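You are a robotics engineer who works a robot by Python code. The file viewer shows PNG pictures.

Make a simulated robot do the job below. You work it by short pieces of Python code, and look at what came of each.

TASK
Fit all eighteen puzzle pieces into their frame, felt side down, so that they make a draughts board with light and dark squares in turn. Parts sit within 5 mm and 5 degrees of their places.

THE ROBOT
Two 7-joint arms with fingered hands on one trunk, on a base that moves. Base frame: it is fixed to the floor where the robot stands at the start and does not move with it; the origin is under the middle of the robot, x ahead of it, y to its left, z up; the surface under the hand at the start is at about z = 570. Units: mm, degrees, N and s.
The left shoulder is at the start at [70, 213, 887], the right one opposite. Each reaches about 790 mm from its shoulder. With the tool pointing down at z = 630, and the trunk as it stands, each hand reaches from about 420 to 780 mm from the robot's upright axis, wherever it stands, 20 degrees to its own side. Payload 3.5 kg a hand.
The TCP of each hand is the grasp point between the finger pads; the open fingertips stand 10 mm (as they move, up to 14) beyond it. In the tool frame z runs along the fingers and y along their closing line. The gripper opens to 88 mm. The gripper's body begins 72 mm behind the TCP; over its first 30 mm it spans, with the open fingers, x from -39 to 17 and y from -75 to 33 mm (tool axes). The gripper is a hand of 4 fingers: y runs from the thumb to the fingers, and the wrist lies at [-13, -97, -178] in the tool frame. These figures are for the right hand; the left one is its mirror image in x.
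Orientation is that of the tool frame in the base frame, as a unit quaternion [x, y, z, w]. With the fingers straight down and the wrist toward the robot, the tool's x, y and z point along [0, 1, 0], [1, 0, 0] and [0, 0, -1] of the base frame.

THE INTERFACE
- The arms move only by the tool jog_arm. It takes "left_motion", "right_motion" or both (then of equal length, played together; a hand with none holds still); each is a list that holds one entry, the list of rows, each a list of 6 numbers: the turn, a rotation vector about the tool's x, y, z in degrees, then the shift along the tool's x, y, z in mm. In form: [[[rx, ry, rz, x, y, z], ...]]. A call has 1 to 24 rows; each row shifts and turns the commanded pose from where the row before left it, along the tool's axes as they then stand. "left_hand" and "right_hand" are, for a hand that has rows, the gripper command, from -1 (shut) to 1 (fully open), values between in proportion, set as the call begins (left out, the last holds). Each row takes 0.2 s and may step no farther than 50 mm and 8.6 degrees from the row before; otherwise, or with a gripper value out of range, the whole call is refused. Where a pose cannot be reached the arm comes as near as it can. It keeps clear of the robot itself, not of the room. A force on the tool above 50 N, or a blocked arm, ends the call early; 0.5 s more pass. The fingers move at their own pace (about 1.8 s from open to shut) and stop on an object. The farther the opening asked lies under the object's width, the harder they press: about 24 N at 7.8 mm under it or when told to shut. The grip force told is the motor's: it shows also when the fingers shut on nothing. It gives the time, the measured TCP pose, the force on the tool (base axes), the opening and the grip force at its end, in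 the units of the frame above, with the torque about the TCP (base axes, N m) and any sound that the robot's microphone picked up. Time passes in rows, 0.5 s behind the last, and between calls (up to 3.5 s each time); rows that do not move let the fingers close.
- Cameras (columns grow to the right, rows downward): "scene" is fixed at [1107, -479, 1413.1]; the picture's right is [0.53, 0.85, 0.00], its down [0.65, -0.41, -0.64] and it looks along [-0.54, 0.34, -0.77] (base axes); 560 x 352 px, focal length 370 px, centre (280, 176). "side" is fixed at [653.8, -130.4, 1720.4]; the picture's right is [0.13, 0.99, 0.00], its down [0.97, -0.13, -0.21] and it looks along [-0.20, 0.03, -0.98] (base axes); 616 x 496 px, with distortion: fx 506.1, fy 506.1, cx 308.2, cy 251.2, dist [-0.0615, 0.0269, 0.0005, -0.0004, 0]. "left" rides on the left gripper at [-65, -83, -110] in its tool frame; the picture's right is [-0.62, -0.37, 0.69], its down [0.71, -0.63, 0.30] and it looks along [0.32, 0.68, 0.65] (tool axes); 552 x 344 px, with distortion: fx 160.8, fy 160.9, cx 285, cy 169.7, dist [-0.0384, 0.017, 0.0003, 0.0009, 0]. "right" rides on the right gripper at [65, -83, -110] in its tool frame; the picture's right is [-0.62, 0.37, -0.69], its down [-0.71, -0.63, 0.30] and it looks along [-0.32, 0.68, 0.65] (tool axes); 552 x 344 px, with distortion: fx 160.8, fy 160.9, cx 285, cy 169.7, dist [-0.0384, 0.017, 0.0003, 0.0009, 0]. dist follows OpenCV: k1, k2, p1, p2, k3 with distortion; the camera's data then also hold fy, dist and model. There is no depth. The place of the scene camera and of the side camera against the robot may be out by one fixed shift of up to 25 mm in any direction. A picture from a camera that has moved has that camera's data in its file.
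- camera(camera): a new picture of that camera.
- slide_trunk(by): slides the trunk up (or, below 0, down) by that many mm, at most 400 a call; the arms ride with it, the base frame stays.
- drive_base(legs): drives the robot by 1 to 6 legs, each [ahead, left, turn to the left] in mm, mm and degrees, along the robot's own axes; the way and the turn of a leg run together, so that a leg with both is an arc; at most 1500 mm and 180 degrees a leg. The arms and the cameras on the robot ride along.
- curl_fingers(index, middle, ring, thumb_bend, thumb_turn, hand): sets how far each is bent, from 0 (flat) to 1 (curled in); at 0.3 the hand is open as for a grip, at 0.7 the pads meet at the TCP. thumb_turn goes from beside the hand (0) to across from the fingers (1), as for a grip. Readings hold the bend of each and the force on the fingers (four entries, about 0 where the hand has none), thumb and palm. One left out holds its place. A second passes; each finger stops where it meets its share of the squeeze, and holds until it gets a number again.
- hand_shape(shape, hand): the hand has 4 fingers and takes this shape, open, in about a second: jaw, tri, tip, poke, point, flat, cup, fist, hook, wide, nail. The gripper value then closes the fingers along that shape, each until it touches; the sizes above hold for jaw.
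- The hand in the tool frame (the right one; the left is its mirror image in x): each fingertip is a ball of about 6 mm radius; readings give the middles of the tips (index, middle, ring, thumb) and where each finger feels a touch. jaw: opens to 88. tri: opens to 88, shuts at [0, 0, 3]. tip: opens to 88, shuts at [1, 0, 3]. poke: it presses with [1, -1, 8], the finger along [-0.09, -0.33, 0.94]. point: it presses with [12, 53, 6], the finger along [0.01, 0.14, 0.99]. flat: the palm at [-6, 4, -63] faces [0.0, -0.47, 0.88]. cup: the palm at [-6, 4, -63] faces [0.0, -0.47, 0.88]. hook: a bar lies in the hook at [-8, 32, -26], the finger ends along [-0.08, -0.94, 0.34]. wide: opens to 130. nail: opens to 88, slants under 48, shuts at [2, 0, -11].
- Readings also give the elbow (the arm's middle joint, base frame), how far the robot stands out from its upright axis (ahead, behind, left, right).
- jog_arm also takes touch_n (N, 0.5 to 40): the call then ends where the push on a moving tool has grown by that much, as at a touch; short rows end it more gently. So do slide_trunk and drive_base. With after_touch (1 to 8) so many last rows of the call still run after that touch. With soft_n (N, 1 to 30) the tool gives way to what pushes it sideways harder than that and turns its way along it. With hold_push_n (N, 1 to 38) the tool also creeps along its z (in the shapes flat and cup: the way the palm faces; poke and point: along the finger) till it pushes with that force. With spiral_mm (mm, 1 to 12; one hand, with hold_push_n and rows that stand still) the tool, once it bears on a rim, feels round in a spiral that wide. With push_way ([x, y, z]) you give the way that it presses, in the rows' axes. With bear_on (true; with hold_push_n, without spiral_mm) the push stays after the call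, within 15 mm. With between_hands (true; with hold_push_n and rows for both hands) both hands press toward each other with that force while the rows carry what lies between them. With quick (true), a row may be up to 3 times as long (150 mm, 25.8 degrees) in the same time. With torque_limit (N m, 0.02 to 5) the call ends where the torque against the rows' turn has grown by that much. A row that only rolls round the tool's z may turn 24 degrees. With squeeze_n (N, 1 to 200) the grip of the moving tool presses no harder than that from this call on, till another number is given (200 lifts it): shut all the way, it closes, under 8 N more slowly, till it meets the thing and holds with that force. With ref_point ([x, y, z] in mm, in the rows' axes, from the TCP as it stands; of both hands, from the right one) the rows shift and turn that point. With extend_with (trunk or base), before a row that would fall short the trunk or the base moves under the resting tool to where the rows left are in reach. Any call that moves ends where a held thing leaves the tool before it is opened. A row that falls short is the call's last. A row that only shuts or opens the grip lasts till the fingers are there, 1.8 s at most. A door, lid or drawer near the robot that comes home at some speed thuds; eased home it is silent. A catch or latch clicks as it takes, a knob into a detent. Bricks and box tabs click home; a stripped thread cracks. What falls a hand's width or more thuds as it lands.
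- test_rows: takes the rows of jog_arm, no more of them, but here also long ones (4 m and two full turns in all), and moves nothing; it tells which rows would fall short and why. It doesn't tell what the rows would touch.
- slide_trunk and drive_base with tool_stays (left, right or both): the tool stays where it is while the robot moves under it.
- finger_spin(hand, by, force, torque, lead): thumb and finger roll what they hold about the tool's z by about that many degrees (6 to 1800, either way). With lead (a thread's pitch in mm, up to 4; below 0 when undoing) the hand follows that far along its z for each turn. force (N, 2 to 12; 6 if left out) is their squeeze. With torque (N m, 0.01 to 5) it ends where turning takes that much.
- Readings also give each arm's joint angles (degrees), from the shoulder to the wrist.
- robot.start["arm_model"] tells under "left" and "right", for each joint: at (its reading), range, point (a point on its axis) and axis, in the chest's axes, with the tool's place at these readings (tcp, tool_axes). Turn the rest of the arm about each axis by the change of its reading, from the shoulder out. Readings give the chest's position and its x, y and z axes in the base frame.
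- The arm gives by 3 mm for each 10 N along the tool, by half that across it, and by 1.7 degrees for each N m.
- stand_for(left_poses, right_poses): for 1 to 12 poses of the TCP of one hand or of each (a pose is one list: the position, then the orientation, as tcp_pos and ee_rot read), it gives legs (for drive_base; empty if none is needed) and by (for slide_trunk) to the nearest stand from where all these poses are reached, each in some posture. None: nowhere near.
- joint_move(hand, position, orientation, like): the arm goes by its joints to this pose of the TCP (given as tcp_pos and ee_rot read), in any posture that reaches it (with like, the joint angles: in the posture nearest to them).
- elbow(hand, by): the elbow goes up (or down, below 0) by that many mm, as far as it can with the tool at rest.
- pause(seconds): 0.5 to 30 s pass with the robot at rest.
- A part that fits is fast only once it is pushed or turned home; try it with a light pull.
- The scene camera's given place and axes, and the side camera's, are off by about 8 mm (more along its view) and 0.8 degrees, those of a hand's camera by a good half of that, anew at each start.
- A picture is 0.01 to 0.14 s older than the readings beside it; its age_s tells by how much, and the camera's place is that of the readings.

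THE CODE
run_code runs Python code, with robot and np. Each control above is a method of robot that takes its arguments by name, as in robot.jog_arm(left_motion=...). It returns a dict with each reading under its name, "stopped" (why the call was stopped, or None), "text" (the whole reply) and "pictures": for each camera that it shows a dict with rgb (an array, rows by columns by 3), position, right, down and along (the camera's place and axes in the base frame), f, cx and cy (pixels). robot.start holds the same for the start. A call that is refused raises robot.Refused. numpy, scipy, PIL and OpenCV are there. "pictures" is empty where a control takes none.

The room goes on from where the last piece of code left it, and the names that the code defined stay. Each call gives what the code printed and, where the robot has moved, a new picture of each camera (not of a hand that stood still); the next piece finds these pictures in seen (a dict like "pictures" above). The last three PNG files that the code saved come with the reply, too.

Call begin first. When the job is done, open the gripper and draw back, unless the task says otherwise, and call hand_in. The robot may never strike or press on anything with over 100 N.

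Request:
begin()

```text
The code runs in /workdir/runs/start0.
clock: 0.0
left_tcp_pos: [558.2, 9.6, 901.9]
left_ee_rot: [0.707, 0.707, 0.001, -0.001]
left_ft_force: [0.6, -0.8, 0.2]
left_moment: [0.02, 0.01, -0.01]
left_finger_gap: 87.7
left_grasp_force: 0.1
left_shape: jaw
left_bend: [0.3, 0.3, 0.3, 0.3, 0.97]
left_finger forces: [0.1, 0.0, 0.0, 0.0, 0.1, 0.0]
left_fingertips: [[-5.1, 49.0, 2.1], [9.2, 49.4, 3.0], [22.4, 50.1, 1.3], [0.5, -50.6, 1.1]]
left_joint angles: [146.3, -0.9, 53.1, 77.4, 57.2, -26.4, -10.2]
left_elbow: [247.7, 188.0, 1124.0]
right_tcp_pos: [405.5, -356.3, 800.9]
right_ee_rot: [0.707, 0.707, -0.001, -0.001]
right_ft_force: [0.1, 0.3, 0.1]
right_moment: [0.0, 0.02, 0.0]
right_finger_gap: 87.6
right_grasp_force: 0.0
right_shape: jaw
right_bend: [0.3, 0.3, 0.3, 0.3, 0.97]
right_finger forces: [0.0, 0.0, 0.0, 0.0, 0.1, 0.0]
right_fingertips: [[5.7, 48.8, 2.4], [-9.4, 50.1, 2.5], [-23.1, 50.6, -0.4], [0.0, -49.6, 1.2]]
right_joint angles: [169.9, 0.1, -43.8, 130.3, -31.0, -10.1, -27.1]
right_elbow: [145.6, -232.9, 1175.4]
trunk travel left (down, up): [-450.0, 390.0]
robot x, y, heading: [-1.7, -0.1, 0.0]
stands out: [622.0, 265.0, 276.0, 418.0]
chest position: [2.8, -1.9, 887.2]
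chest axes: [[1.0, 0.0, -0.0026], [0.0, 1.0, 0.001], [0.0026, -0.001, 1.0]]
at 0 s; pictures: scene, right, left, side
```

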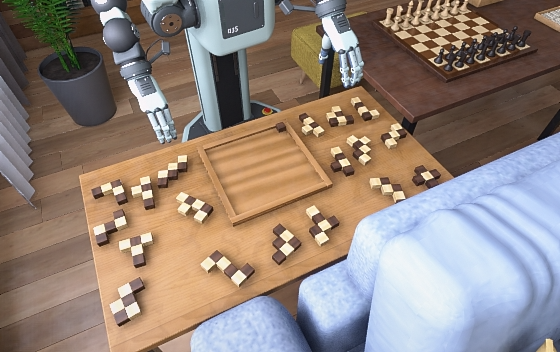

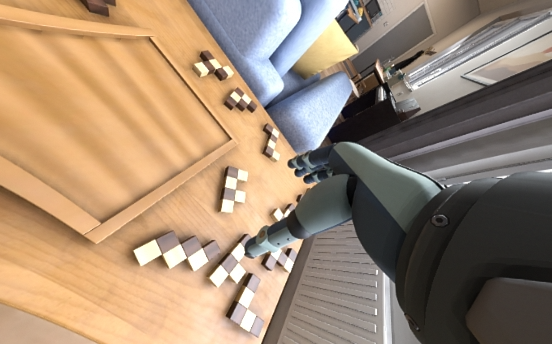

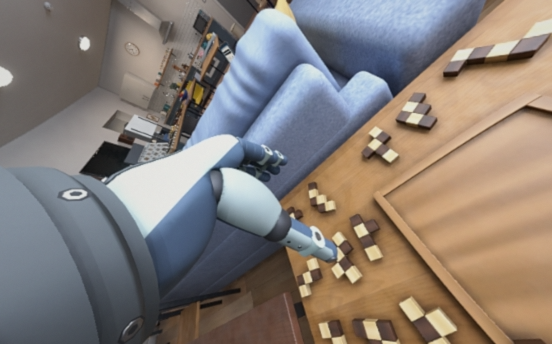

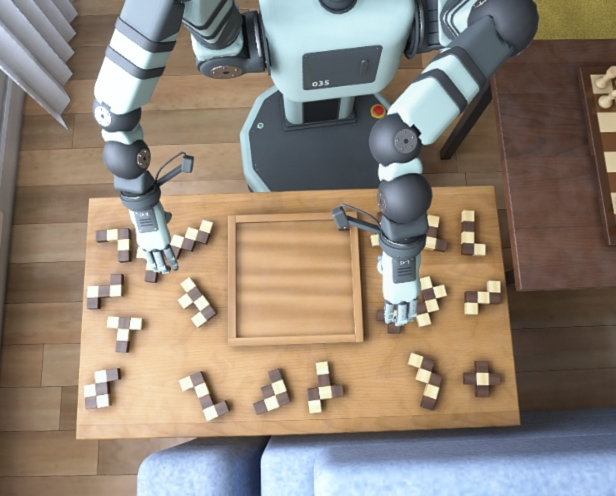

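```python
import cv2, json, os
from PIL import Image
print(robot.start.keys())
for k,v in robot.start['pictures'].items():
    print(k, {kk:(vv if kk!='rgb' else vv.shape) for kk,vv in v.items()})
print(robot.start['arm_model'])
def save(img,name,scale=1,box=None):
    if box is not None:
        img=img[box[1]:box[3],box[0]:box[2]]
    im=cv2.resize(img,None,fx=scale,fy=scale,interpolation=cv2.INTER_CUBIC)
    Image.fromarray(im).save(name)
P=robot.start['pictures']
save(P['side']['rgb'],'a.png',3,(60,170,540,450))
save(P['scene']['rgb'],'b.png',3,(60,70,470,352))
print(os.getcwd())
```

```text
dict_keys(['stopped', 'text', 'clock', 'left_tcp_pos', 'left_ee_rot', 'left_ft_force', 'left_moment', 'left_finger_gap', 'left_grasp_force', 'left_shape', 'left_bend', 'left_finger forces', 'left_fingertips', 'left_joint angles', 'left_elbow', 'right_tcp_pos', 'right_ee_rot', 'right_ft_force', 'right_moment', 'right_finger_gap', 'right_grasp_force', 'right_shape', 'right_bend', 'right_finger forces', 'right_fingertips', 'right_joint angles', 'right_elbow', 'trunk travel left (down, up)', 'robot x, y, heading', 'stands out', 'chest position', 'chest axes', 'pictures', 'arm_model'])
scene {'position': array([1107. , -479. , 1413.1]), 'right': array([0.5331, 0.8461, 0.    ]), 'down': array([ 0.6518, -0.4107, -0.6375]), 'along': array([-0.5394,  0.3398, -0.7705]), 'f': 369.6, 'cx': 280.0, 'cy': 176.0, 'age_s': 0.029, 'rgb': (352, 560, 3)}
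right {'position': array([ 323.7, -292.5,  910.7]), 'right': array([ 0.3689, -0.6204,  0.6922]), 'down': array([-0.6319, -0.7134, -0.3028]), 'along': array([ 0.6817, -0.3256, -0.6552]), 'f': 160.8, 'cx': 285.0, 'cy': 169.7, 'fy': 160.9, 'dist': array([-0.0384,  0.017 ,  0.0003,  0.0009,  0.    ]), 'model': 'radial', 'age_s': 0.037, 'rgb': (344, 552, 3)}
left {'position': array([ 474.3,  -58.4, 1012.1]), 'right': array([-0.3687, -0.6201, -0.6925]), 'down': array([-0.6301,  0.7144, -0.3041]), 'along': array([ 0.6834,  0.3243, -0.6541]), 'f': 160.8, 'cx': 285.0, 'cy': 169.7, 'fy': 160.9, 'dist': array([-0.0384,  0.017 ,  0.0003,  0.0009,  0.    ]), 'model': 'radial', 'age_s': 0.047, 'rgb': (344, 552, 3)}
side {'position': array([ 653.8, -130.4, 1720.4]), 'right': array([0.1302, 0.9915, 0.    ]), 'down': array([ 0.9704, -0.1274, -0.2054]), 'along': array([-0.2036,  0.0267, -0.9787]), 'f': 506.1, 'cx': 308.2, 'cy': 251.2, 'fy': 506.1, 'dist': array([-0.0615,  0.0269,  0.0005, -0.0004,  0.    ]), 'model': 'radial', 'age_s': 0.049, 'rgb': (496, 616, 3)}
{'left': {'at': [146.29, -0.92, 53.15, 77.39, 57.2, -26.44, -10.24], 'range': [[-66.0, 170.0], [-23.0, 147.0], [-147.0, 147.0], [2.0, 144.0], [-84.0, 84.0], [-115.0, 115.0], [-172.0, 172.0]], 'point': [[67.7, 146.3, 0.2], [67.7, 213.8, 0.1], [116.7, 212.4, 73.9], [245.1, 186.1, 236.1], [390.9, 16.9, 228.2], [455.3, 22.6, 195.9], [488.6, 22.6, 152.1]], 'axis': [[0.0, -1.0, 0.001], [-0.8333, 0.0005, 0.5529], [-0.5528, 0.0153, -0.8332], [0.6721, 0.5993, -0.435], [0.4319, 0.1599, 0.8876], [0.1414, -0.984, 0.1084], [-0.6053, 0.0007, 0.796]], 'slides': [False, False, False, False, False, False, False], 'tcp': [553.0, 9.8, 18.5], 'tool_axes': [[0.0, 1.0, -0.0008], [1.0, 0.0, 0.0044], [0.0044, -0.0008, -1.0]]}, 'right': {'at': [169.86,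 0.11, -43.81, 130.27, -31.01, -10.08, -27.13], 'range': [[-66.0, 170.0], [-23.0, 147.0], [-147.0, 147.0], [2.0, 144.0], [-84.0, 84.0], [-115.0, 115.0], [-172.0, 172.0]], 'point': [[67.7, -144.5, 0.5], [67.7, -212.0, 0.5], [83.1, -212.1, 87.7], [139.5, -232.3, 287.5], [251.9, -362.2, 144.5], [303.9, -368.0, 94.7], [337.2, -368.1, 50.9]], 'axis': [[0.0, -1.0, 0.001], [0.9848, -0.0002, -0.1736], [0.1736, -0.001, 0.9848], [0.682, 0.7216, -0.1195], [-0.5917, 0.4483, -0.67], [-0.363, -0.8903, -0.2751], [0.6051, -0.0007, -0.7961]], 'slides': [False, False, False, False, False, False, False], 'tcp': [401.5, -355.6, -82.8], 'tool_axes': [[0.0, 1.0, -0.0009], [1.0, 0.0, 0.0042], [0.0042, -0.0009, -1.0]]}}
/workdir/runs/start0
at 0 s; pictures: a.png, b.png
```

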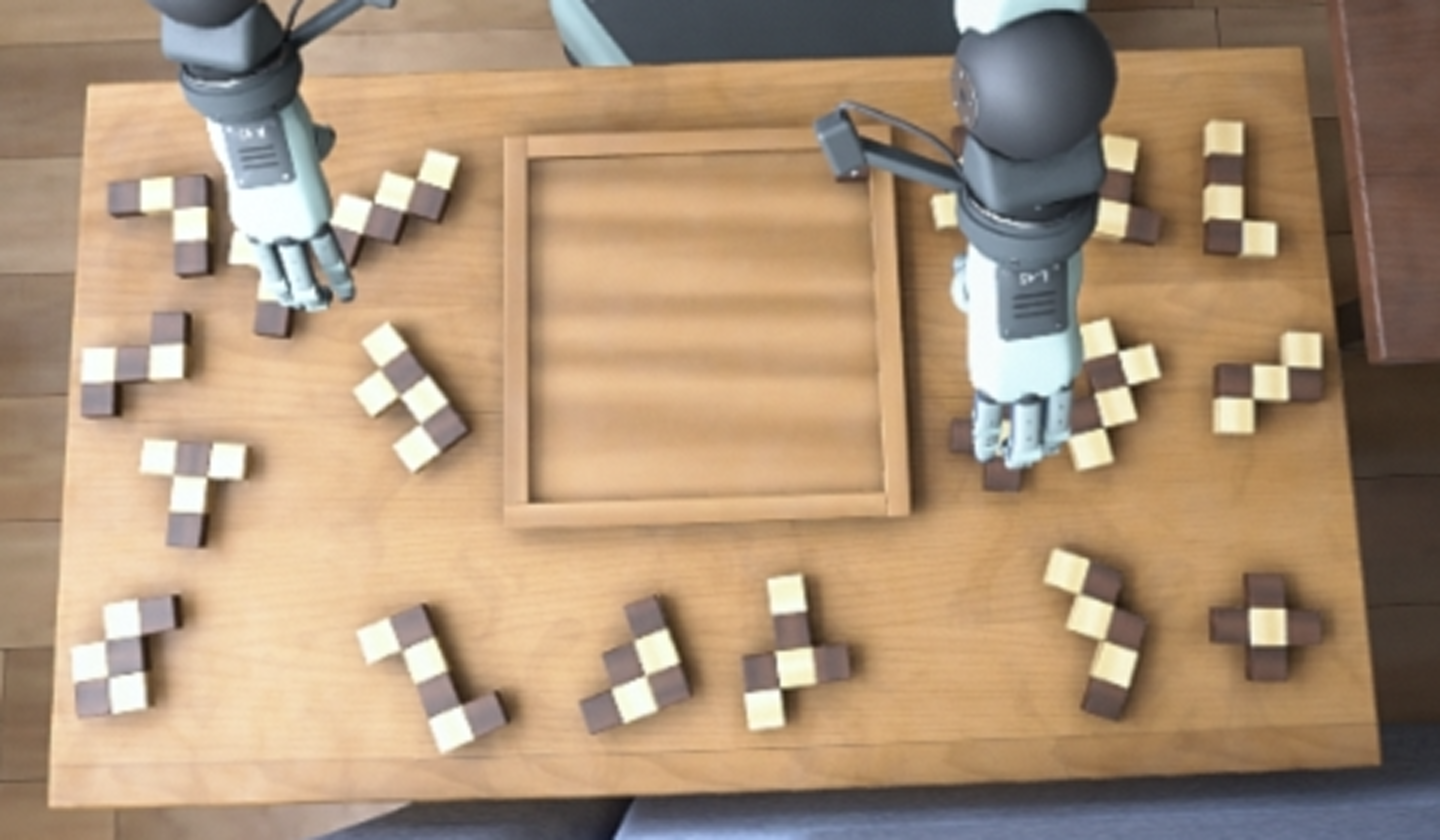

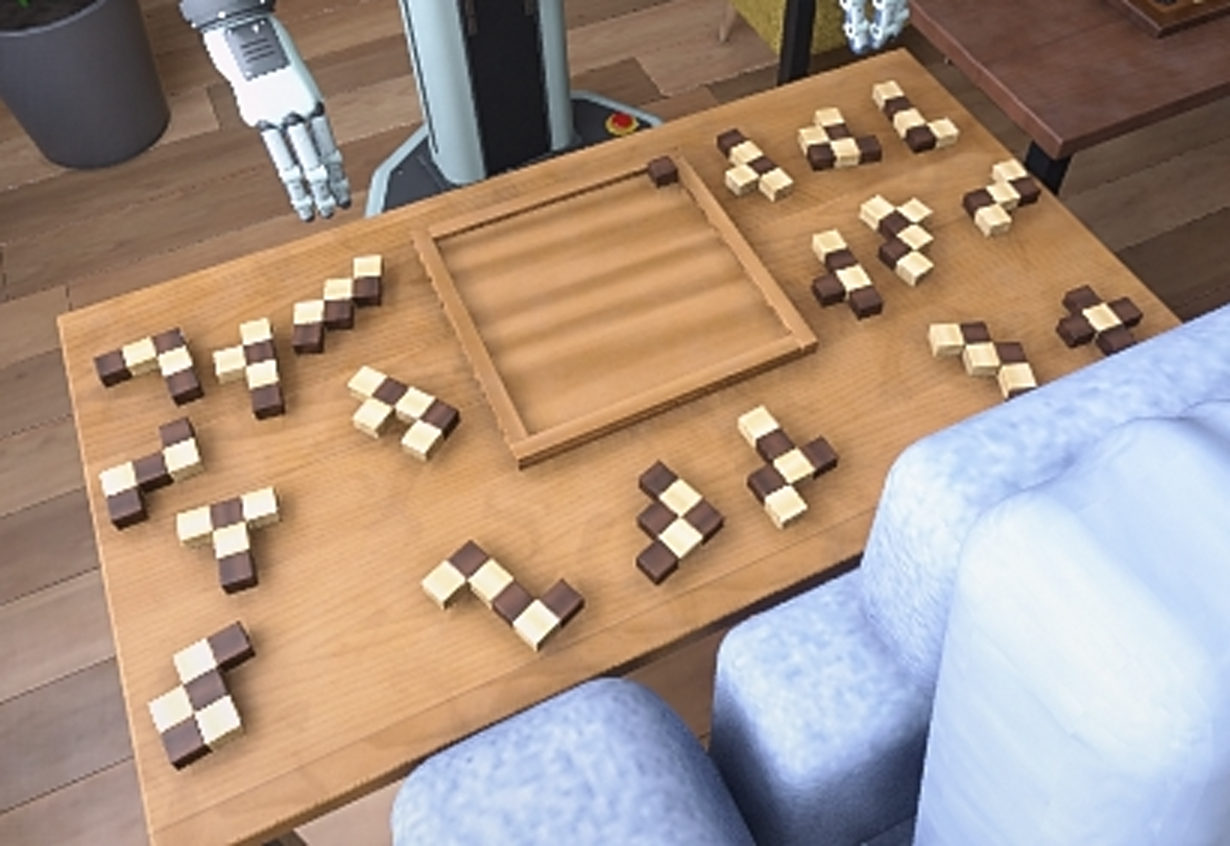

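```python
from scipy.spatial.transform import Rotation as Rot
np.set_printoptions(precision=2,suppress=True,linewidth=160)
def camK(c):
    return np.array([[c['f'],0,c['cx']],[0,c.get('fy',c['f']),c['cy']],[0,0,1.]]), np.array(c.get('dist',np.zeros(5)),float)
def camR(c):
    R=np.array([c['right'],c['down'],c['along']],float)
    u,s,vt=np.linalg.svd(R); return u@vt
def proj(c,X):
    X=np.asarray(X,float).reshape(-1,3)
    K,d=camK(c); Y=(X-c['position'])@camR(c).T
    x=Y[:,0]/Y[:,2]; y=Y[:,1]/Y[:,2]; r2=x*x+y*y
    f=1+d[0]*r2+d[1]*r2*r2+d[4]*r2**3
    xd=x*f+2*d[2]*x*y+d[3]*(r2+2*x*x); yd=y*f+d[2]*(r2+2*y*y)+2*d[3]*x*y
    return np.stack([K[0,0]*xd+K[0,2],K[1,1]*yd+K[1,2]],1)
def ray(c,uv):
    K,d=camK(c); uv=np.asarray(uv,float).reshape(-1,1,2)
    n=cv2.undistortPointsIter(uv,K,d,None,None,(cv2.TERM_CRITERIA_COUNT|cv2.TERM_CRITERIA_EPS,50,1e-9)).reshape(-1,2)
    v=np.c_[n,np.ones(len(n))]@camR(c)
    return v/np.linalg.norm(v,axis=1,keepdims=True)
def unproj(c,uv,z):
    v=ray(c,uv); t=(z-c['position'][2])/v[:,2]
    return c['position']+v*t[:,None]
def ortho(c,z,x0,x1,y0,y1,s=2.0,img=None):
    # picture: rows = +x downward, cols = +y rightward (same as side camera)
    xs=x0+(np.arange(int((x1-x0)*s))+0.5)/s; ys=y0+(np.arange(int((y1-y0)*s))+0.5)/s
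    X,Y=np.meshgrid(xs,ys,indexing='ij')
    Pn=np.stack([X.ravel(),Y.ravel(),np.full(X.size,z)],1)
    uv=proj(c,Pn).astype(np.float32)
    Yc=(Pn-c['position'])@camR(c).T
    bad=(Yc[:,2]<5)|(np.hypot(Yc[:,0],Yc[:,1])>2.3*Yc[:,2])
    uv[bad]=-100
    return cv2.remap(c['rgb'] if img is None else img,uv[:,0].reshape(X.shape),uv[:,1].reshape(X.shape),cv2.INTER_CUBIC)
c=P['side']
print(unproj(c,[[89,198],[494,186],[520,425],[76,438]],570))
print(unproj(c,[[236,222],[349,219],[354,334],[236,337]],585))
c=P['scene']
print(unproj(c,[[79,175],[361,86]],570))
S=dict(robot.start)
def pose(h): return np.array(S[h+'_tcp_pos'],float), Rot.from_quat(S[h+'_ee_rot']).as_matrix()
def Rdown(yaw):  # yaw: turn about base z from the default
    return Rot.from_euler('z',yaw,degrees=True).as_matrix()@np.array([[0,1,0],[1,0,0],[0,0,-1.]])
def rows_between(p0,R0,p1,R1,step=45,astep=8,nmin=1):
    rv=Rot.from_matrix(R0.T@R1).as_rotvec()
    n=max(nmin,int(np.ceil(np.linalg.norm(p1-p0)/step)),int(np.ceil(np.degrees(np.linalg.norm(rv))/astep)))
    rows=[];R=R0.copy(); dR=Rot.from_rotvec(rv/n).as_matrix()
    for i in range(n):
        rows.append(list(map(float,np.r_[np.degrees(rv/n),R.T@((p1-p0)/n)])))
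        R=R@dR
    return rows
for h,t in (('left',[280,520,900]),('right',[250,-560,850])):
    p,R=pose(h)
    rows=rows_between(p,R,np.array(t,float),Rdown(40 if h=='left' else -40))
    r=robot.test_rows(**{h+'_motion':[rows]})
    print(r['text'])
```

```text
[[ 216.31 -604.    570.  ]
 [ 313.47  365.98  570.  ]
 [ 862.25  312.23  570.  ]
 [ 762.85 -657.94  570.  ]]
[[ 326.98 -256.7   585.  ]
 [ 354.07    4.62  585.  ]
 [ 617.07  -23.    585.  ]
 [ 589.6  -283.57  585.  ]]
[[ 195.53 -609.72  570.  ]
 [ 310.4   377.85  570.  ]]
left hand would fall short: row 8, 9, 10, 11, 12, 13 (row 8: joint 1, 5 at its end (1 is at the shoulder); short by 45.0 mm and 3.0 degrees; another posture of the arm reaches the last pose; with extend_with the robot looks for a place from which the rows are in reach)
left fingertips at the last pose, as now bent (base frame): [[319.0, 547.0, 897.0], [311.0, 558.0, 896.0], [302.0, 569.0, 899.0], [240.0, 487.0, 898.0]]
every row is in reach
right fingertips at the last pose, as now bent (base frame): [[290.0, -588.0, 849.0], [282.0, -599.0, 848.0], [273.0, -610.0, 851.0], [211.0, -528.0, 849.0]]
at 0 s; pictures: scene, side
```

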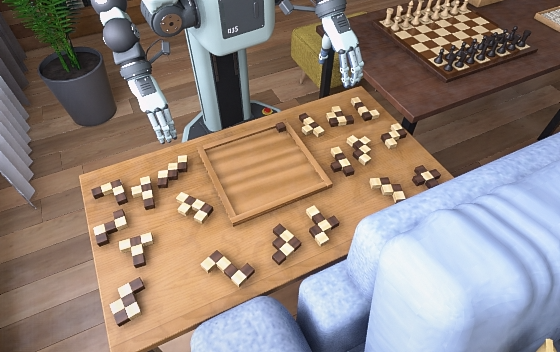

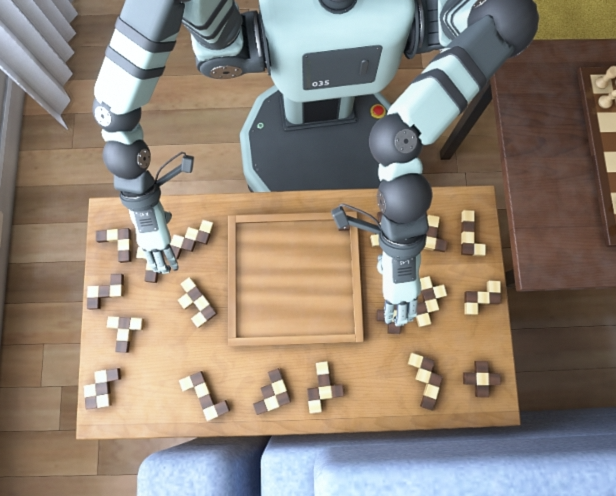

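```python
AM=robot.start['arm_model']
def fk(h,q,full=False):
    m=AM[h]; R=np.eye(3); t=np.zeros(3); axs=[];pts=[]
    for i in range(7):
        a=np.array(m['axis'][i]); a=a/np.linalg.norm(a); p=np.array(m['point'][i])
        axs.append(R@a); pts.append(R@p+t)
        Ri=Rot.from_rotvec(a*np.radians(q[i]-m['at'][i])).as_matrix()
        t=R@(p-Ri@p)+t; R=R@Ri
    P_=R@np.array(m['tcp'])+t; Rt=R@np.array(m['tool_axes']).T
    if full: return P_,Rt,np.array(axs),np.array(pts)
    return P_,Rt
for t,yaw in (([380,480,850],20),([330,480,830],30),([300,520,820],40),([300,520,800],60),([350,560,830],50)):
    p,R=pose('left')
    rows=rows_between(p,R,np.array(t,float),Rdown(yaw))
    r=robot.test_rows(left_motion=[rows]); print(t,r['text'][:300])
print(r.keys())
```

```text
[380, 480, 850] left hand would fall short: row 10, 11, 12 (row 10: joint 1, 5 at its end (1 is at the shoulder); short by 40.0 mm and 2.0 degrees; another posture of the arm reaches the last pose; with extend_with the robot looks for a place from which the rows are in reach)
left fingertips at the last pose, as no
[330, 480, 830] left hand would fall short: row 9, 10, 11, 12 (row 9: joint 1, 5 at its end (1 is at the shoulder); short by 43.0 mm and 2.0 degrees; another posture of the arm reaches the last pose; with extend_with the robot looks for a place from which the rows are in reach)
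left fingertips at the last pose, as 
[300, 520, 820] left hand would fall short: row 8, 9, 10, 11, 12, 13 (row 8: joint 1, 5 at its end (1 is at the shoulder); short by 5.0 mm and 0.0 degrees; another posture of the arm reaches the last pose; with extend_with the robot looks for a place from which the rows are in reach)
left fingertips at the last pos
[300, 520, 800] left hand would fall short: row 9, 10, 11, 12, 13 (row 9: joint 1, 5 at its end (1 is at the shoulder); short by 39.0 mm and 4.0 degrees; another posture of the arm reaches the last pose; with extend_with the robot looks for a place from which the rows are in reach)
left fingertips at the last pose,
[350, 560, 830] left hand would fall short: row 10, 11, 12, 13, 14 (row 10: joint 1, 5 at its end (1 is at the shoulder); short by 39.0 mm and 3.0 degrees; another posture of the arm reaches the last pose; with extend_with the robot looks for a place from which the rows are in reach)
left fingertips at the last pos
dict_keys(['stopped', 'text', 'left hand would fall short', 'left fingertips at the last pose, as now bent (base frame)', 'pictures'])
at 0 s; pictures: scene, side
```

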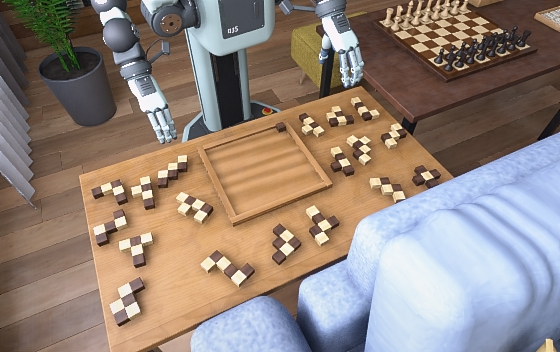

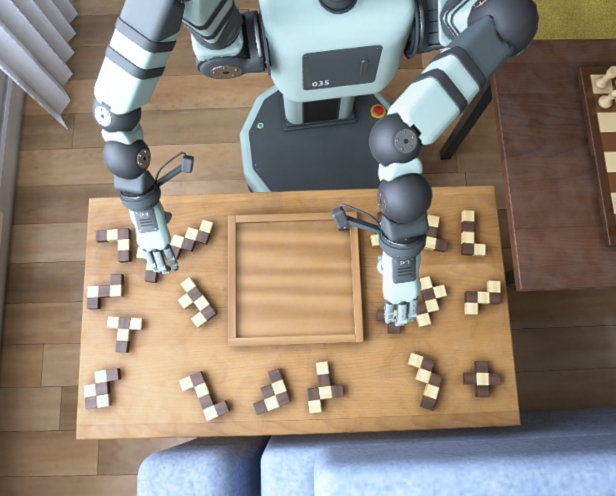

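```python
import time
def _rod(a,th):
    K=np.array([[0,-a[2],a[1]],[a[2],0,-a[0]],[-a[1],a[0],0]])
    return np.eye(3)+np.sin(th)*K+(1-np.cos(th))*K@K
_M={h:dict(a=np.array(AM[h]['axis'])/np.linalg.norm(AM[h]['axis'],axis=1,keepdims=True),p=np.array(AM[h]['point']),at=np.array(AM[h]['at']),rg=np.array(AM[h]['range']),tcp=np.array(AM[h]['tcp']),T=np.array(AM[h]['tool_axes']).T) for h in AM}
def fkb(h,Q):
    m=_M[h]; n=len(Q); R=np.tile(np.eye(3),(n,1,1)); t=np.zeros((n,3)); axs=np.zeros((n,7,3)); pts=np.zeros((n,7,3))
    for i in range(7):
        a=m['a'][i];p=m['p'][i]
        axs[:,i]=R@a; pts[:,i]=R@p+t
        th=np.radians(Q[:,i]-m['at'][i])
        K=np.array([[0,-a[2],a[1]],[a[2],0,-a[0]],[-a[1],a[0],0]])
        Ri=np.eye(3)+np.sin(th)[:,None,None]*K+(1-np.cos(th))[:,None,None]*(K@K)
        t=np.einsum('nij,nj->ni',R,p-Ri@p)+t; R=R@Ri
    return R@m['tcp']+t,R@m['T'],axs,pts
def ikb(h,Pt,Rt,Q0,margin=4,iters=60):
    m=_M[h]; lo=m['rg'][:,0]+margin; hi=m['rg'][:,1]-margin
    Q=np.clip(Q0.copy(),lo,hi)
    for it in range(iters):
        p,R,ax,pt=fkb(h,Q)
        e=np.c_[(Pt-p)/200,Rot.from_matrix(Rt@R.transpose(0,2,1)).as_rotvec()]
        J=np.concatenate([np.cross(ax,p[:,None]-pt)/200,ax],2).transpose(0,2,1)
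        g=np.einsum('nij,ni->nj',J,e)
        act=~(((Q<=lo+1e-6)&(g<0))|((Q>=hi-1e-6)&(g>0)))
        J=J*act[:,None,:]
        dq=np.einsum('nij,ni->nj',J,np.linalg.solve(J@J.transpose(0,2,1)+0.003*np.eye(6),e[...,None])[...,0])
        nn=np.abs(dq).max(1,keepdims=True); dq=dq*np.minimum(1,0.4/np.maximum(nn,1e-9))
        Q=np.clip(Q+np.degrees(dq),lo,hi)
    p,R,ax,pt=fkb(h,Q)
    ep=np.linalg.norm(Pt-p,axis=1); er=np.degrees(np.linalg.norm(Rot.from_matrix(Rt@R.transpose(0,2,1)).as_rotvec(),axis=1))
    return Q,(ep<1.5)&(er<0.6),pt
rng=np.random.default_rng(0)
def yawmap(h,pos,cz,yaws,ns=10):
    m=_M[h]
    Q0=m['rg'][:,0]+rng.random((len(yaws)*ns,7))*(m['rg'][:,1]-m['rg'][:,0])
    Rt=np.repeat(np.array([Rdown(y) for y in yaws]),ns,0)
    Pt=np.tile(np.array(pos,float)-[2.8,-1.9,cz],(len(Q0),1))
    Q,ok,pt=ikb(h,Pt,Rt,Q0)
    return ok.reshape(len(yaws),ns).any(1)
yaws=np.arange(-180,180,15)
t0=time.time()
print(' '*26+''.join('%-6d'%y for y in yaws[::6]))
for h in ('right','left'):
  for cz in (887,1000,1100,1200):
    for pos in ([350,-30,590],[350,-240,590],[470,-140,590],[600,-30,590],[580,-270,590]):
        print('%-6s%5d %4d %5d    '%(h,cz,pos[0],pos[1])+' '+''.join('#' if o else '.' for o in yawmap(h,pos,cz,yaws)))
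print(time.time()-t0)
```

```text
-180  -90   0     90    
right   887  350   -30     ####.......########.####
right   887  350  -240     #########......#########
right   887  470  -140     ########################
right   887  600   -30     ........############....
right   887  580  -270     ...#########.#####.#....
right  1000  350   -30     ###.......##############
right  1000  350  -240     ########################
right  1000  470  -140     ########################
right  1000  600   -30     ........##########......
right  1000  580  -270     .....##############.....
right  1100  350   -30     ##......################
right  1100  350  -240     ########################
right  1100  470  -140     ...####################.
right  1100  600   -30     ..........######........
right  1100  580  -270     .......#########........
right  1200  350   -30     ......#################.
right  1200  350  -240     ########################
right  1200  470  -140     .......###########......
right  1200  600   -30     ........................
right  1200  580  -270     ........................
left    887  350   -30     #############..........#
left    887  350  -240     ....#######.............
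left    887  470  -140     ...############.........
left    887  600   -30     ......##########........
left    887  580  -270     ........................
left   1000  350   -30     ##############..........
left   1000  350  -240     .....#######............
left   1000  470  -140     .....##########.........
left   1000  600   -30     .......########.........
left   1000  580  -270     ........................
left   1100  350   -30     .#######.#########......
left   1100  350  -240     .......####.............
left   1100  470  -140     ......#######...........
left   1100  600   -30     ..........###...........
left   1100  580  -270     ........................
left   1200  350   -30     ...####.#########.......
left   1200  350  -240     ........................
left   1200  470  -140     ........................
left   1200  600   -30     ........................
left   1200  580  -270     ........................
9.415401220321655
at 0 s; pictures: none, as the robot has not moved
```

```python
def upd(r):
    for k,v in r.items():
        if k not in('pictures',): S[k]=v
    return r
def brief(r,h):
    print(h,'stop:',r.get('stopped'),'pos',r[h+'_tcp_pos'],'F',r[h+'_ft_force'],'gap',r[h+'_finger_gap'],'gf',r[h+'_grasp_force'],'t',r['clock'])
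def goto(h,p1,R1,step=45,astep=8,nmin=1,check=True,v=True,**kw):
    p,R=pose(h)
    rows=rows_between(p,R,np.array(p1,float),R1,step,astep,nmin)
    for i in range(0,len(rows),24):
        ch=rows[i:i+24]
        if check:
            t=robot.test_rows(**{h+'_motion':[ch]})
            if 'every row is in reach' not in t['text']:
                raise RuntimeError(t['text'][:400])
        r=upd(robot.jog_arm(**{h+'_motion':[ch]},**kw))
        if r['stopped']: break
    if v: brief(r,h)
    return r
r=upd(robot.slide_trunk(by=110)); print(r['text'])
r=goto('right',[200,-620,850],Rdown(-50))
p,R=pose('left')
for t,yaw in (([300,520,820],40),([250,560,830],55)):
    rows=rows_between(p,R,np.array(t,float),Rdown(yaw))
    r=robot.test_rows(left_motion=[rows]); print(t,r['text'][:300])
```

```text
clock: 1.9
left_tcp_pos: [558.5, 8.6, 1011.6]
left_ee_rot: [0.707, 0.707, 0.0, -0.002]
left_ft_force: [-0.5, 0.4, -0.1]
left_moment: [-0.01, 0.03, -0.03]
left_finger_gap: 87.7
left_grasp_force: 0.1
left_shape: jaw
left_bend: [0.3, 0.3, 0.3, 0.3, 0.97]
left_finger forces: [0.1, 0.0, 0.0, 0.0, 0.0, 0.0]
left_fingertips: [[-5.1, 49.0, 2.1], [9.2, 49.4, 3.0], [22.4, 50.1, 1.3], [0.5, -50.6, 1.1]]
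left_joint angles: [146.4, -1.1, 53.2, 76.8, 57.5, -26.9, -10.6]
left_elbow: [247.3, 183.8, 1231.3]
right_tcp_pos: [406.1, -356.5, 910.7]
right_ee_rot: [0.707, 0.707, -0.002, -0.002]
right_ft_force: [-0.2, -0.4, -0.1]
right_moment: [0.01, 0.0, 0.0]
right_finger_gap: 87.6
right_grasp_force: 0.0
right_shape: jaw
right_bend: [0.3, 0.3, 0.3, 0.3, 0.97]
right_finger forces: [0.0, 0.0, 0.0, 0.0, 0.0, 0.0]
right_fingertips: [[5.7, 48.8, 2.4], [-9.4, 50.1, 2.5], [-23.1, 50.6, -0.4], [0.0, -49.6, 1.2]]
right_joint angles: [170.1, -0.1, -43.8, 130.1, -31.0, -10.7, -26.8]
right_elbow: [142.4, -233.1, 1280.3]
trunk travel left (down, up): [-560.0, 280.0]
robot x, y, heading: [-1.7, -0.1, 0.0]
stands out: [622.0, 265.0, 276.0, 418.0]
chest position: [2.4, -0.6, 994.3]
chest axes: [[1.0, 0.0, -0.0028], [0.0, 1.0, 0.001], [0.0028, -0.001, 1.0]]
right stop: None pos [198.0, -617.8, 849.7] F [-1.4, 0.7, 0.5] gap 87.6 gf 0.1 t 4.6
[300, 520, 820] left hand would fall short: row 10, 11, 12, 13, 14 (row 10: joint 1, 5 at its end (1 is at the shoulder); short by 22.0 mm and 1.0 degrees; another posture of the arm reaches the last pose; with extend_with the robot looks for a place from which the rows are in reach)
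left fingertips at the last pos
[250, 560, 830] left hand would fall short: row 9, 10, 11, 12, 13, 14, 15 (row 9: joint 1, 5 at its end (1 is at the shoulder); short by 8.0 mm and 1.0 degrees; another posture of the arm reaches the last pose; with extend_with the robot looks for a place from which the rows are in reach)
left fingertips at the las
at 5 s; pictures: scene, right, left, side
```

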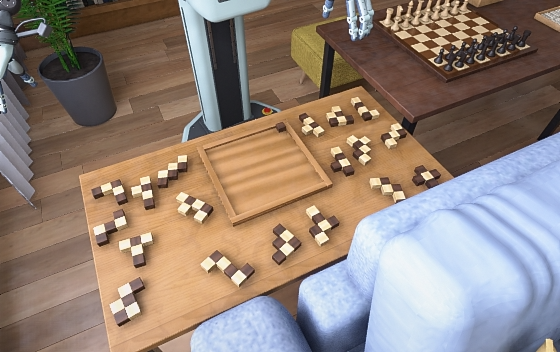

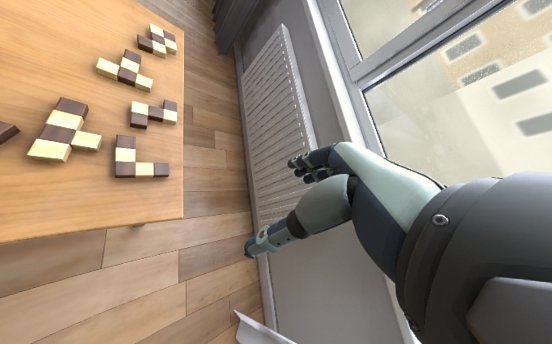

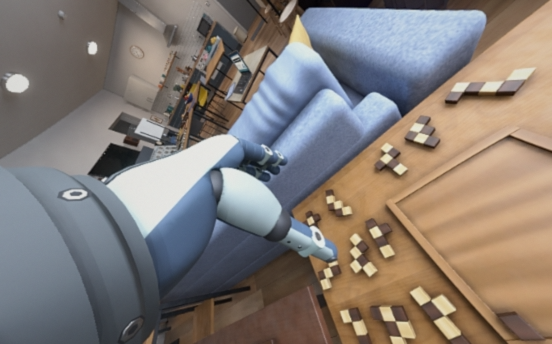

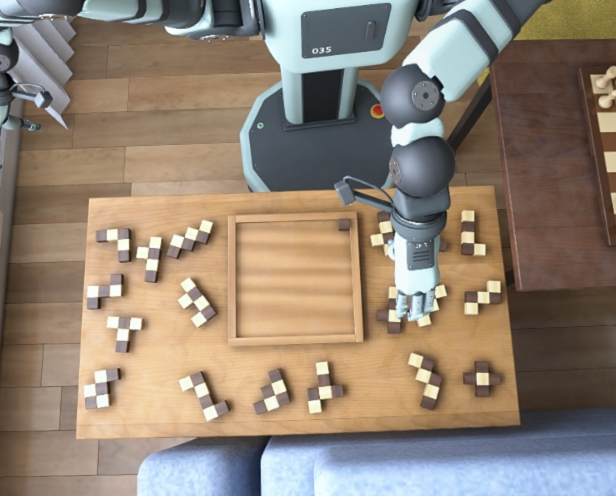

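```python
r=goto('left',[470,300,960],Rdown(10))
print(r['left_joint angles'],r['right_joint angles'],r['right_elbow'])
ims=[robot.camera(camera='side')['pictures']['side'] for i in range(6)]
side0=dict(ims[0]); side0['rgb']=np.mean([i['rgb'].astype(float) for i in ims],0).round().astype(np.uint8)
print(np.std([i['rgb'].astype(float) for i in ims],0).mean())
save(side0['rgb'],'a.png',3,(60,170,540,450))
```

```text
left stop: None pos [470.3, 303.1, 957.8] F [-0.8, -0.9, 0.1] gap 87.7 gf 0.2 t 6.5
[163.7, 50.9, 38.9, 117.5, 66.4, -7.6, -23.7] [152.2, 25.9, -94.8, 117.8, -50.5, 1.7, -19.3] [182.7, -367.2, 1221.5]
0.6622246216116274
at 6 s; pictures: scene, left, side, a.png
```

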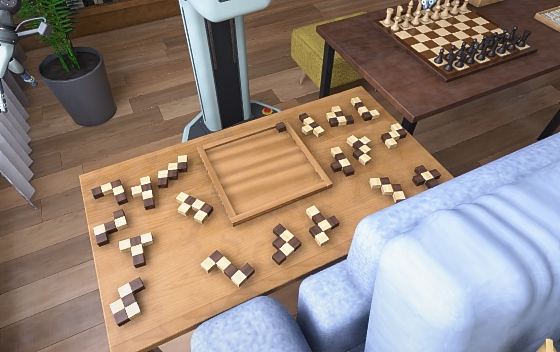

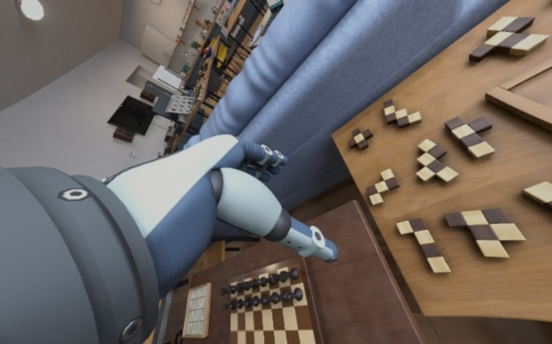

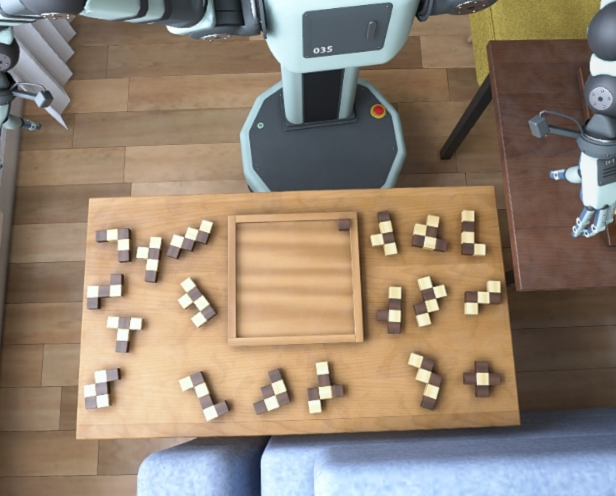

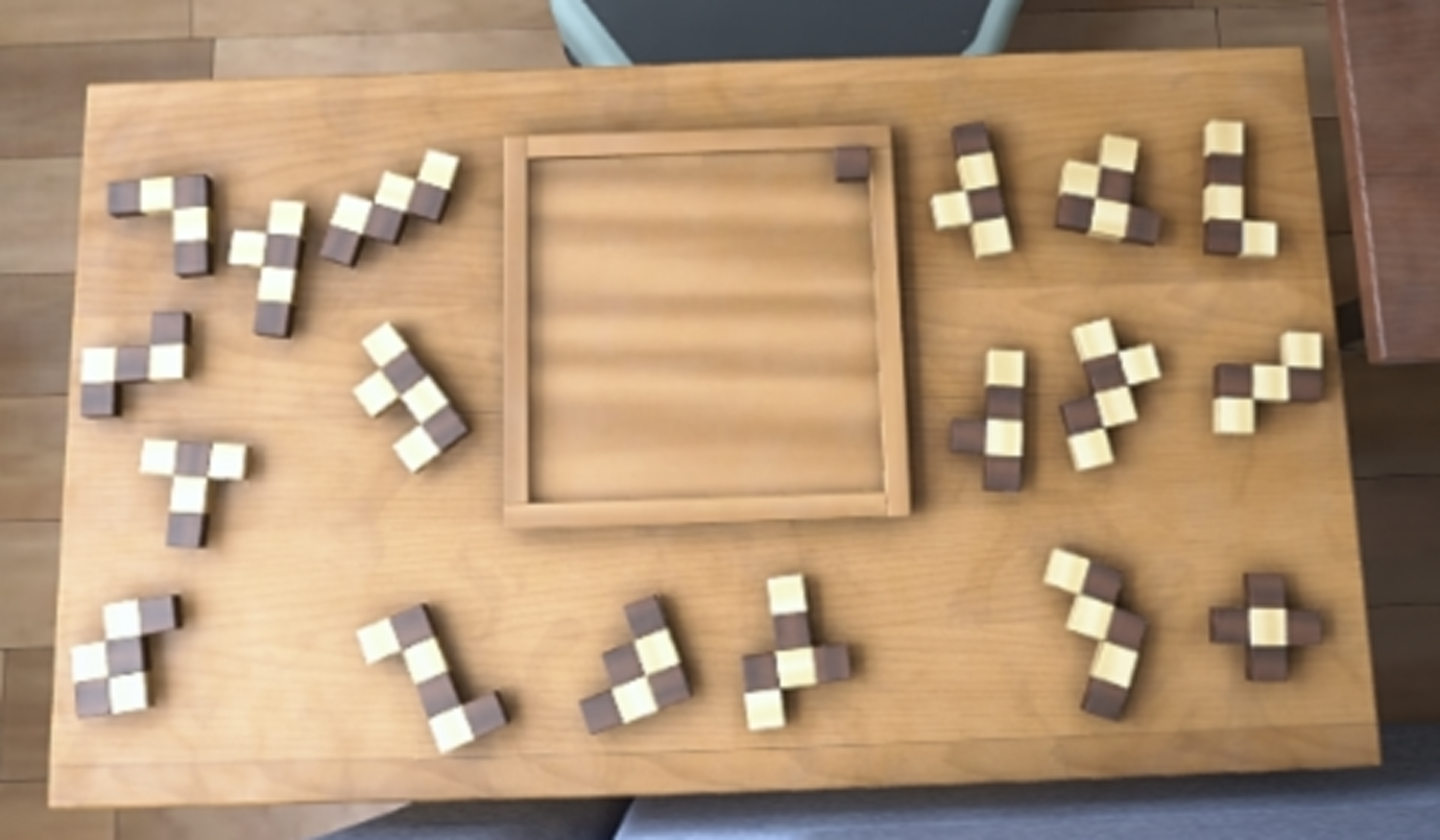

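```python
raw={
'V':[(0,0,'D',124,198),(0,1,'L',157,194),(0,2,'D',191,192),(1,2,'L',191,224),(2,2,'D',193,258)],
'Y1':[(0,1,'L',287,217),(1,1,'D',282,250),(1,0,'L',248,247),(2,1,'L',277,284),(3,1,'D',272,319)],
'W':[(0,2,'L',440,168),(1,2,'D',428,202),(1,1,'L',395,190),(2,1,'D',383,224),(2,0,'L',351,213),(3,0,'D',340,246)],
'Z1':[(0,2,'D',171,328),(1,2,'L',168,362),(1,1,'D',133,363),(1,0,'L',99,364),(2,0,'D',99,398)],
'T':[(0,0,'L',158,456),(0,1,'D',192,458),(0,2,'L',229,461),(1,1,'L',189,494),(2,1,'D',187,529)],
'F':[(0,1,'L',384,344),(1,1,'D',404,371),(1,0,'L',376,394),(2,1,'L',425,399),(3,1,'D',446,427),(3,0,'L',417,450)],
'Q':[(0,2,'D',158,612),(0,1,'L',122,619),(1,1,'D',126,655),(1,0,'L',89,661),(2,1,'L',129,692),(2,0,'D',93,697)],
'S':[(0,0,'L',379,640),(0,1,'D',411,625),(1,1,'L',424,661),(2,1,'D',438,695),(3,1,'L',451,730),(3,2,'D',485,713)],
'A':[(0,2,'D',645,614),(1,2,'L',656,650),(1,1,'D',623,664),(2,2,'D',668,686),(2,1,'L',634,700),(2,0,'D',601,713)],
'K':[(0,1,'L',787,593),(1,1,'D',792,630),(2,1,'L',796,667),(2,2,'D',832,662),(2,0,'D',760,672),(3,0,'L',765,709)],
'Y2':[(0,1,'D',970,139),(1,1,'L',978,171),(2,1,'D',986,203),(2,0,'L',951,210),(3,1,'L',992,238)],
'R':[(0,1,'L',1119,153),(1,1,'D',1115,185),(1,0,'L',1079,179),(2,0,'D',1075,213),(2,1,'L',1110,219),(2,2,'D',1143,226)],
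'L':[(0,0,'L',1224,137),(1,0,'D',1224,169),(2,0,'L',1223,202),(3,0,'D',1223,237),(3,1,'L',1260,239)],
'Y3':[(0,1,'L',1005,367),(1,1,'D',1005,402),(2,1,'L',1004,437),(2,0,'D',968,436),(3,1,'D',1003,473)],
'H':[(0,1,'L',1095,338),(1,1,'D',1106,372),(1,2,'L',1139,364),(2,1,'L',1116,407),(2,0,'D',1081,415),(3,0,'L',1091,450)],
'Z2':[(0,2,'L',1302,349),(1,2,'D',1305,383),(1,1,'L',1270,382),(1,0,'D',1233,380),(2,0,'L',1234,415)],
'M':[(0,0,'L',1067,570),(0,1,'D',1101,582),(1,1,'L',1090,617),(1,2,'D',1125,629),(2,2,'L',1114,664),(3,2,'D',1105,698)],
'X':[(0,1,'D',1265,590),(1,0,'D',1229,625),(1,1,'L',1268,627),(1,2,'D',1304,628),(2,1,'D',1268,663)]}
names=list(raw)
cells={n:np.array([c[:2] for c in raw[n]]) for n in names}
dark={n:np.array([c[2]=='D' for c in raw[n]]) for n in names}
print(sum(d.sum() for d in dark.values()),sum((~d).sum() for d in dark.values()))
def rotk(c,k):
    for _ in range(k%4): c=np.stack([-c[:,1],c[:,0]],1)   # +90 deg about base z (row=x, col=y)
    return c
place=[]
for n in names:
    seen_=set()
    for k in range(4):
        c=rotk(cells[n],k)
        for dr in range(-5,15):
            for dc in range(-5,15):
                cc=c+[dr,dc]
                if cc.min()<0 or cc.max()>9: continue
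                if any((a==0 and b==9) for a,b in cc): continue
                if not np.all(((cc.sum(1)%2)==1)==dark[n]): continue
                key=frozenset(map(tuple,cc))
                if key in seen_: continue
                seen_.add(key); place.append((n,k,dr,dc,cc))
print(len(place))
import shutil; print(shutil.which('gcc'),shutil.which('g++'),shutil.which('cc'),os.cpu_count())
try:
    import numba; print('numba')
except Exception as e: print(e)
import scipy; print(scipy.__version__)
```

```text
49 50
1971
None None None 2
No module named 'numba'
1.16.1
at 6 s; pictures: none, as the robot has not moved
```

```python
colsets={}
pcols=[]
for i,(n,k,dr,dc,cc) in enumerate(place):
    cs=[int(a*10+b) for a,b in cc]+[100+names.index(n)]
    pcols.append(cs)
    for c_ in cs: colsets[c_]=colsets.get(c_,0)|(1<<i)
ALL=(1<<len(place))-1
compat=[]
for cs in pcols:
    m=0
    for c_ in cs: m|=colsets[c_]
    compat.append(ALL&~m)
import pickle
pickle.dump((colsets,pcols,compat),open('ec.pkl','wb'))
src='''
import pickle,time,sys
colsets,pcols,compat=pickle.load(open('ec.pkl','rb'))
pset=[set(c) for c in pcols]
nodes=0
out=open('sols.txt','w')
def rec(av,cols,sol):
    global nodes
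    nodes+=1
    if not cols:
        out.write(repr(sol)+'\\n'); out.flush(); return
    best=99999
    for c,m in cols:
        x=m&av
        if not x: return
        k=x.bit_count()
        if k<best: best=k; bx=x
    j=0
    while bx:
        low=bx&-bx; i=low.bit_length()-1; bx^=low
        ps=pset[i]
        rec(av&compat[i],[cm for cm in cols if cm[0] not in ps],sol+[i])
        j+=1
        if len(sol)<2: out.write('# %d %d/%d nodes %d t %.0f\\n'%(len(sol),j,best,nodes,time.time()-t0)); out.flush()
t0=time.time()
rec((1<<len(pcols))-1,list(colsets.items()),[])
out.write('# done\\n'); out.flush()
'''
open('ec.py','w').write(src)
import subprocess,sys
try:
    pr=subprocess.Popen([sys.executable,'ec.py'])
    time.sleep(45)
    print(open('sols.txt').read()[-3000:])
except Exception as e: print('ERR',e)
```

```text
# 1 1/5 nodes 16 t 0
# 1 2/5 nodes 7232 t 0
# 1 3/5 nodes 17961 t 0
# 1 4/5 nodes 29542 t 1
# 1 5/5 nodes 33264 t 1
# 0 1/15 nodes 33264 t 1
[278, 157, 1593, 1495, 1840, 1955, 1240, 1676, 942, 816, 1794, 124, 572, 379, 1132, 522, 750, 1373]
# 1 1/5 nodes 47282 t 1
# 1 2/5 nodes 51862 t 1
# 1 3/5 nodes 51863 t 1
# 1 4/5 nodes 52360 t 1
# 1 5/5 nodes 54958 t 1
# 0 2/15 nodes 54958 t 1
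# 1 1/3 nodes 66591 t 2
# 1 2/3 nodes 77576 t 2
# 1 3/3 nodes 79034 t 2
# 0 3/15 nodes 79034 t 2
# 1 1/2 nodes 82349 t 2
# 1 2/2 nodes 102229 t 2
# 0 4/15 nodes 102229 t 2
# 1 1/6 nodes 102242 t 2
# 1 2/6 nodes 105432 t 2
# 1 3/6 nodes 105433 t 2
# 1 4/6 nodes 105844 t 2
# 1 5/6 nodes 109699 t 3
# 1 6/6 nodes 111266 t 3
# 0 5/15 nodes 111266 t 3
# 0 6/15 nodes 111267 t 3
# 0 7/15 nodes 111268 t 3
# 1 1/1 nodes 120335 t 3
# 0 8/15 nodes 120335 t 3
# 1 1/6 nodes 121052 t 3
# 1 2/6 nodes 121148 t 3
# 1 3/6 nodes 127329 t 3
# 1 4/6 nodes 137102 t 3
# 1 5/6 nodes 139640 t 3
# 1 6/6 nodes 144882 t 3
# 0 9/15 nodes 144882 t 3
# 1 1/13 nodes 153610 t 4
# 1 2/13 nodes 158789 t 4
# 1 3/13 nodes 164419 t 4
# 1 4/13 nodes 168818 t 4
# 1 5/13 nodes 168819 t 4
# 1 6/13 nodes 172070 t 4
# 1 7/13 nodes 172071 t 4
# 1 8/13 nodes 174939 t 4
# 1 9/13 nodes 181390 t 4
# 1 10/13 nodes 191921 t 4
# 1 11/13 nodes 192946 t 4
# 1 12/13 nodes 195586 t 4
# 1 13/13 nodes 198535 t 4
# 0 10/15 nodes 198535 t 4
# 0 11/15 nodes 198536 t 4
# 1 1/11 nodes 198548 t 4
# 1 2/11 nodes 198558 t 4
# 1 3/11 nodes 201686 t 5
# 1 4/11 nodes 202841 t 5
# 1 5/11 nodes 218954 t 5
# 1 6/11 nodes 218955 t 5
# 1 7/11 nodes 226402 t 5
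# 1 8/11 nodes 230162 t 5
# 1 9/11 nodes 230163 t 5
# 1 10/11 nodes 243069 t 6
# 1 11/11 nodes 243221 t 6
# 0 12/15 nodes 243221 t 6
# 1 1/1 nodes 248710 t 6
# 0 13/15 nodes 248710 t 6
# 1 1/3 nodes 251757 t 6
# 1 2/3 nodes 256413 t 6
# 1 3/3 nodes 257064 t 6
# 0 14/15 nodes 257064 t 6
# 1 1/2 nodes 257066 t 6
# 1 2/2 nodes 271174 t 6
# 0 15/15 nodes 271174 t 6
# done
at 6 s; pictures: none, as the robot has not moved
```

```python
sols=[eval(l) for l in open('sols.txt') if l[0]=='[']
print(len(sols))
sol={place[i][0]:place[i] for i in sols[0]}
G=np.full((10,10),'#',dtype=object)
for n,(n_,k,dr,dc,cc) in sol.items():
    for a,b in cc: G[a,b]=n
for r_ in G: print(' '.join('%-3s'%x for x in r_))
print({n:sol[n][1] for n in names})
im=np.full((700,700,3),255,np.uint8)
for a in range(10):
    for b in range(10):
        cv2.rectangle(im,(b*70,a*70),(b*70+70,a*70+70),(150,110,90) if (a+b)%2 else (250,235,190),-1)
        cv2.putText(im,G[a,b],(b*70+18,a*70+45),0,0.8,(0,0,0),2)
for a in range(10):
    for b in range(10):
        if b<9 and G[a,b]!=G[a,b+1]: cv2.line(im,(b*70+70,a*70),(b*70+70,a*70+70),(0,0,200),5)
        if a<9 and G[a,b]!=G[a+1,b]: cv2.line(im,(b*70,a*70+70),(b*70+70,a*70+70),(0,0,200),5)
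save(im,'sol.png')
```

```text
1
W   W   Y1  Y1  Y1  Y1  T   R   R   #  
Y3  W   W   Y1  T   T   T   R   R   R  
Y3  Y3  W   W   K   K   T   R   Q   Q  
Y3  M   M   S   S   K   K   K   Q   Q  
Y3  X   M   M   S   K   F   Q   Q   Z1 
X   X   X   M   S   F   F   Z1  Z1  Z1 
Y2  X   H   M   S   S   F   Z1  L   L  
Y2  Y2  H   H   A   F   F   Z2  V   L  
Y2  H   H   A   A   Z2  Z2  Z2  V   L  
Y2  H   A   A   A   Z2  V   V   V   L  
{'V': 3, 'Y1': 1, 'W': 1, 'Z1': 0, 'T': 3, 'F': 0, 'Q': 2, 'S': 0, 'A': 0, 'K': 3, 'Y2': 2, 'R': 3, 'L': 2, 'Y3': 2, 'H': 0, 'Z2': 0, 'M': 0, 'X': 0}
at 6 s; pictures: sol.png
```

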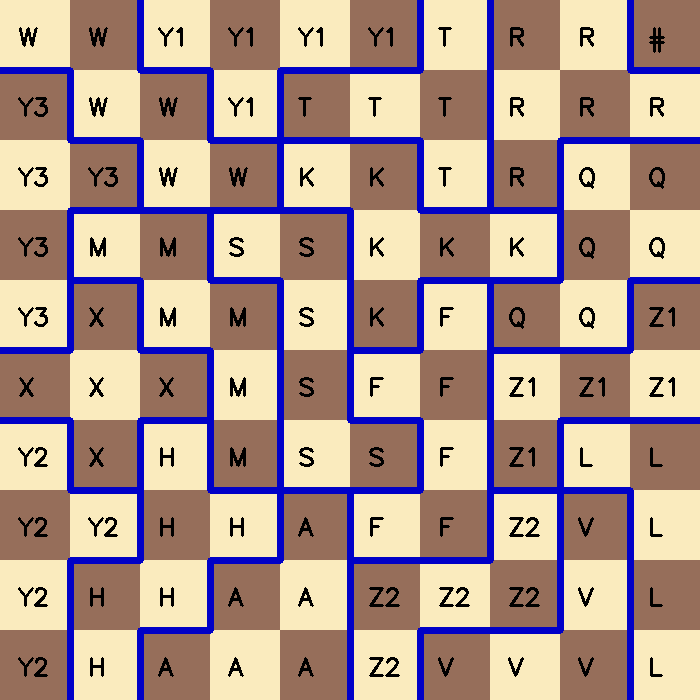

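```python
def rpy(h):
    p,R=pose(h); return Rot.from_matrix(R@Rdown(0).T).as_euler('zyx',degrees=True)
r=goto('right',[470,-160,720],Rdown(0)); print(rpy('right'))
for i in range(3):
    r=upd(robot.jog_arm(right_motion=[[[0,0,0,0,0,0]]])); brief(r,'right'); print(r['right_ee_rot'],rpy('right'),r['right_joint angles'])
print(type(r['right_tcp_pos']),repr(r['right_tcp_pos']),repr(r['right_ee_rot']))
for sh in ('tip','nail','jaw','tri'):
    r=upd(robot.hand_shape(shape=sh,hand='right')); print(sh,r['right_fingertips'],r['right_finger_gap'])
    for g in (0,-0.2,-0.42):
        r=upd(robot.jog_arm(right_motion=[[[0,0,0,0,0,0]]*3],right_hand=g)); print('  ',g,r['right_fingertips'],r['right_finger_gap'],r['right_bend'],r['clock'],r['right_tcp_pos'])
save(r['pictures']['right']['rgb'],'a.png',2.5)
```

```text
Traceback (most recent call last):
  File "code10", line 4, in <module>
    r=goto('right',[470,-160,720],Rdown(0)); print(rpy('right'))
  File "code5", line 16, in goto
    raise RuntimeError(t['text'][:400])
RuntimeError: right hand would fall short: row 6, 7 (row 6: joint 4 at its end (1 is at the shoulder); short by 11.0 mm and 1.0 degrees; another posture of the arm reaches the last pose; with extend_with the robot looks for a place from which the rows are in reach)
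right fingertips at the last pose, as now bent (base frame): [[522.0, -159.0, 716.0], [523.0, -173.0, 715.0], [523.0, -187.0, 718.0], [423.0, -163.0
at 6 s; pictures: scene, side
```

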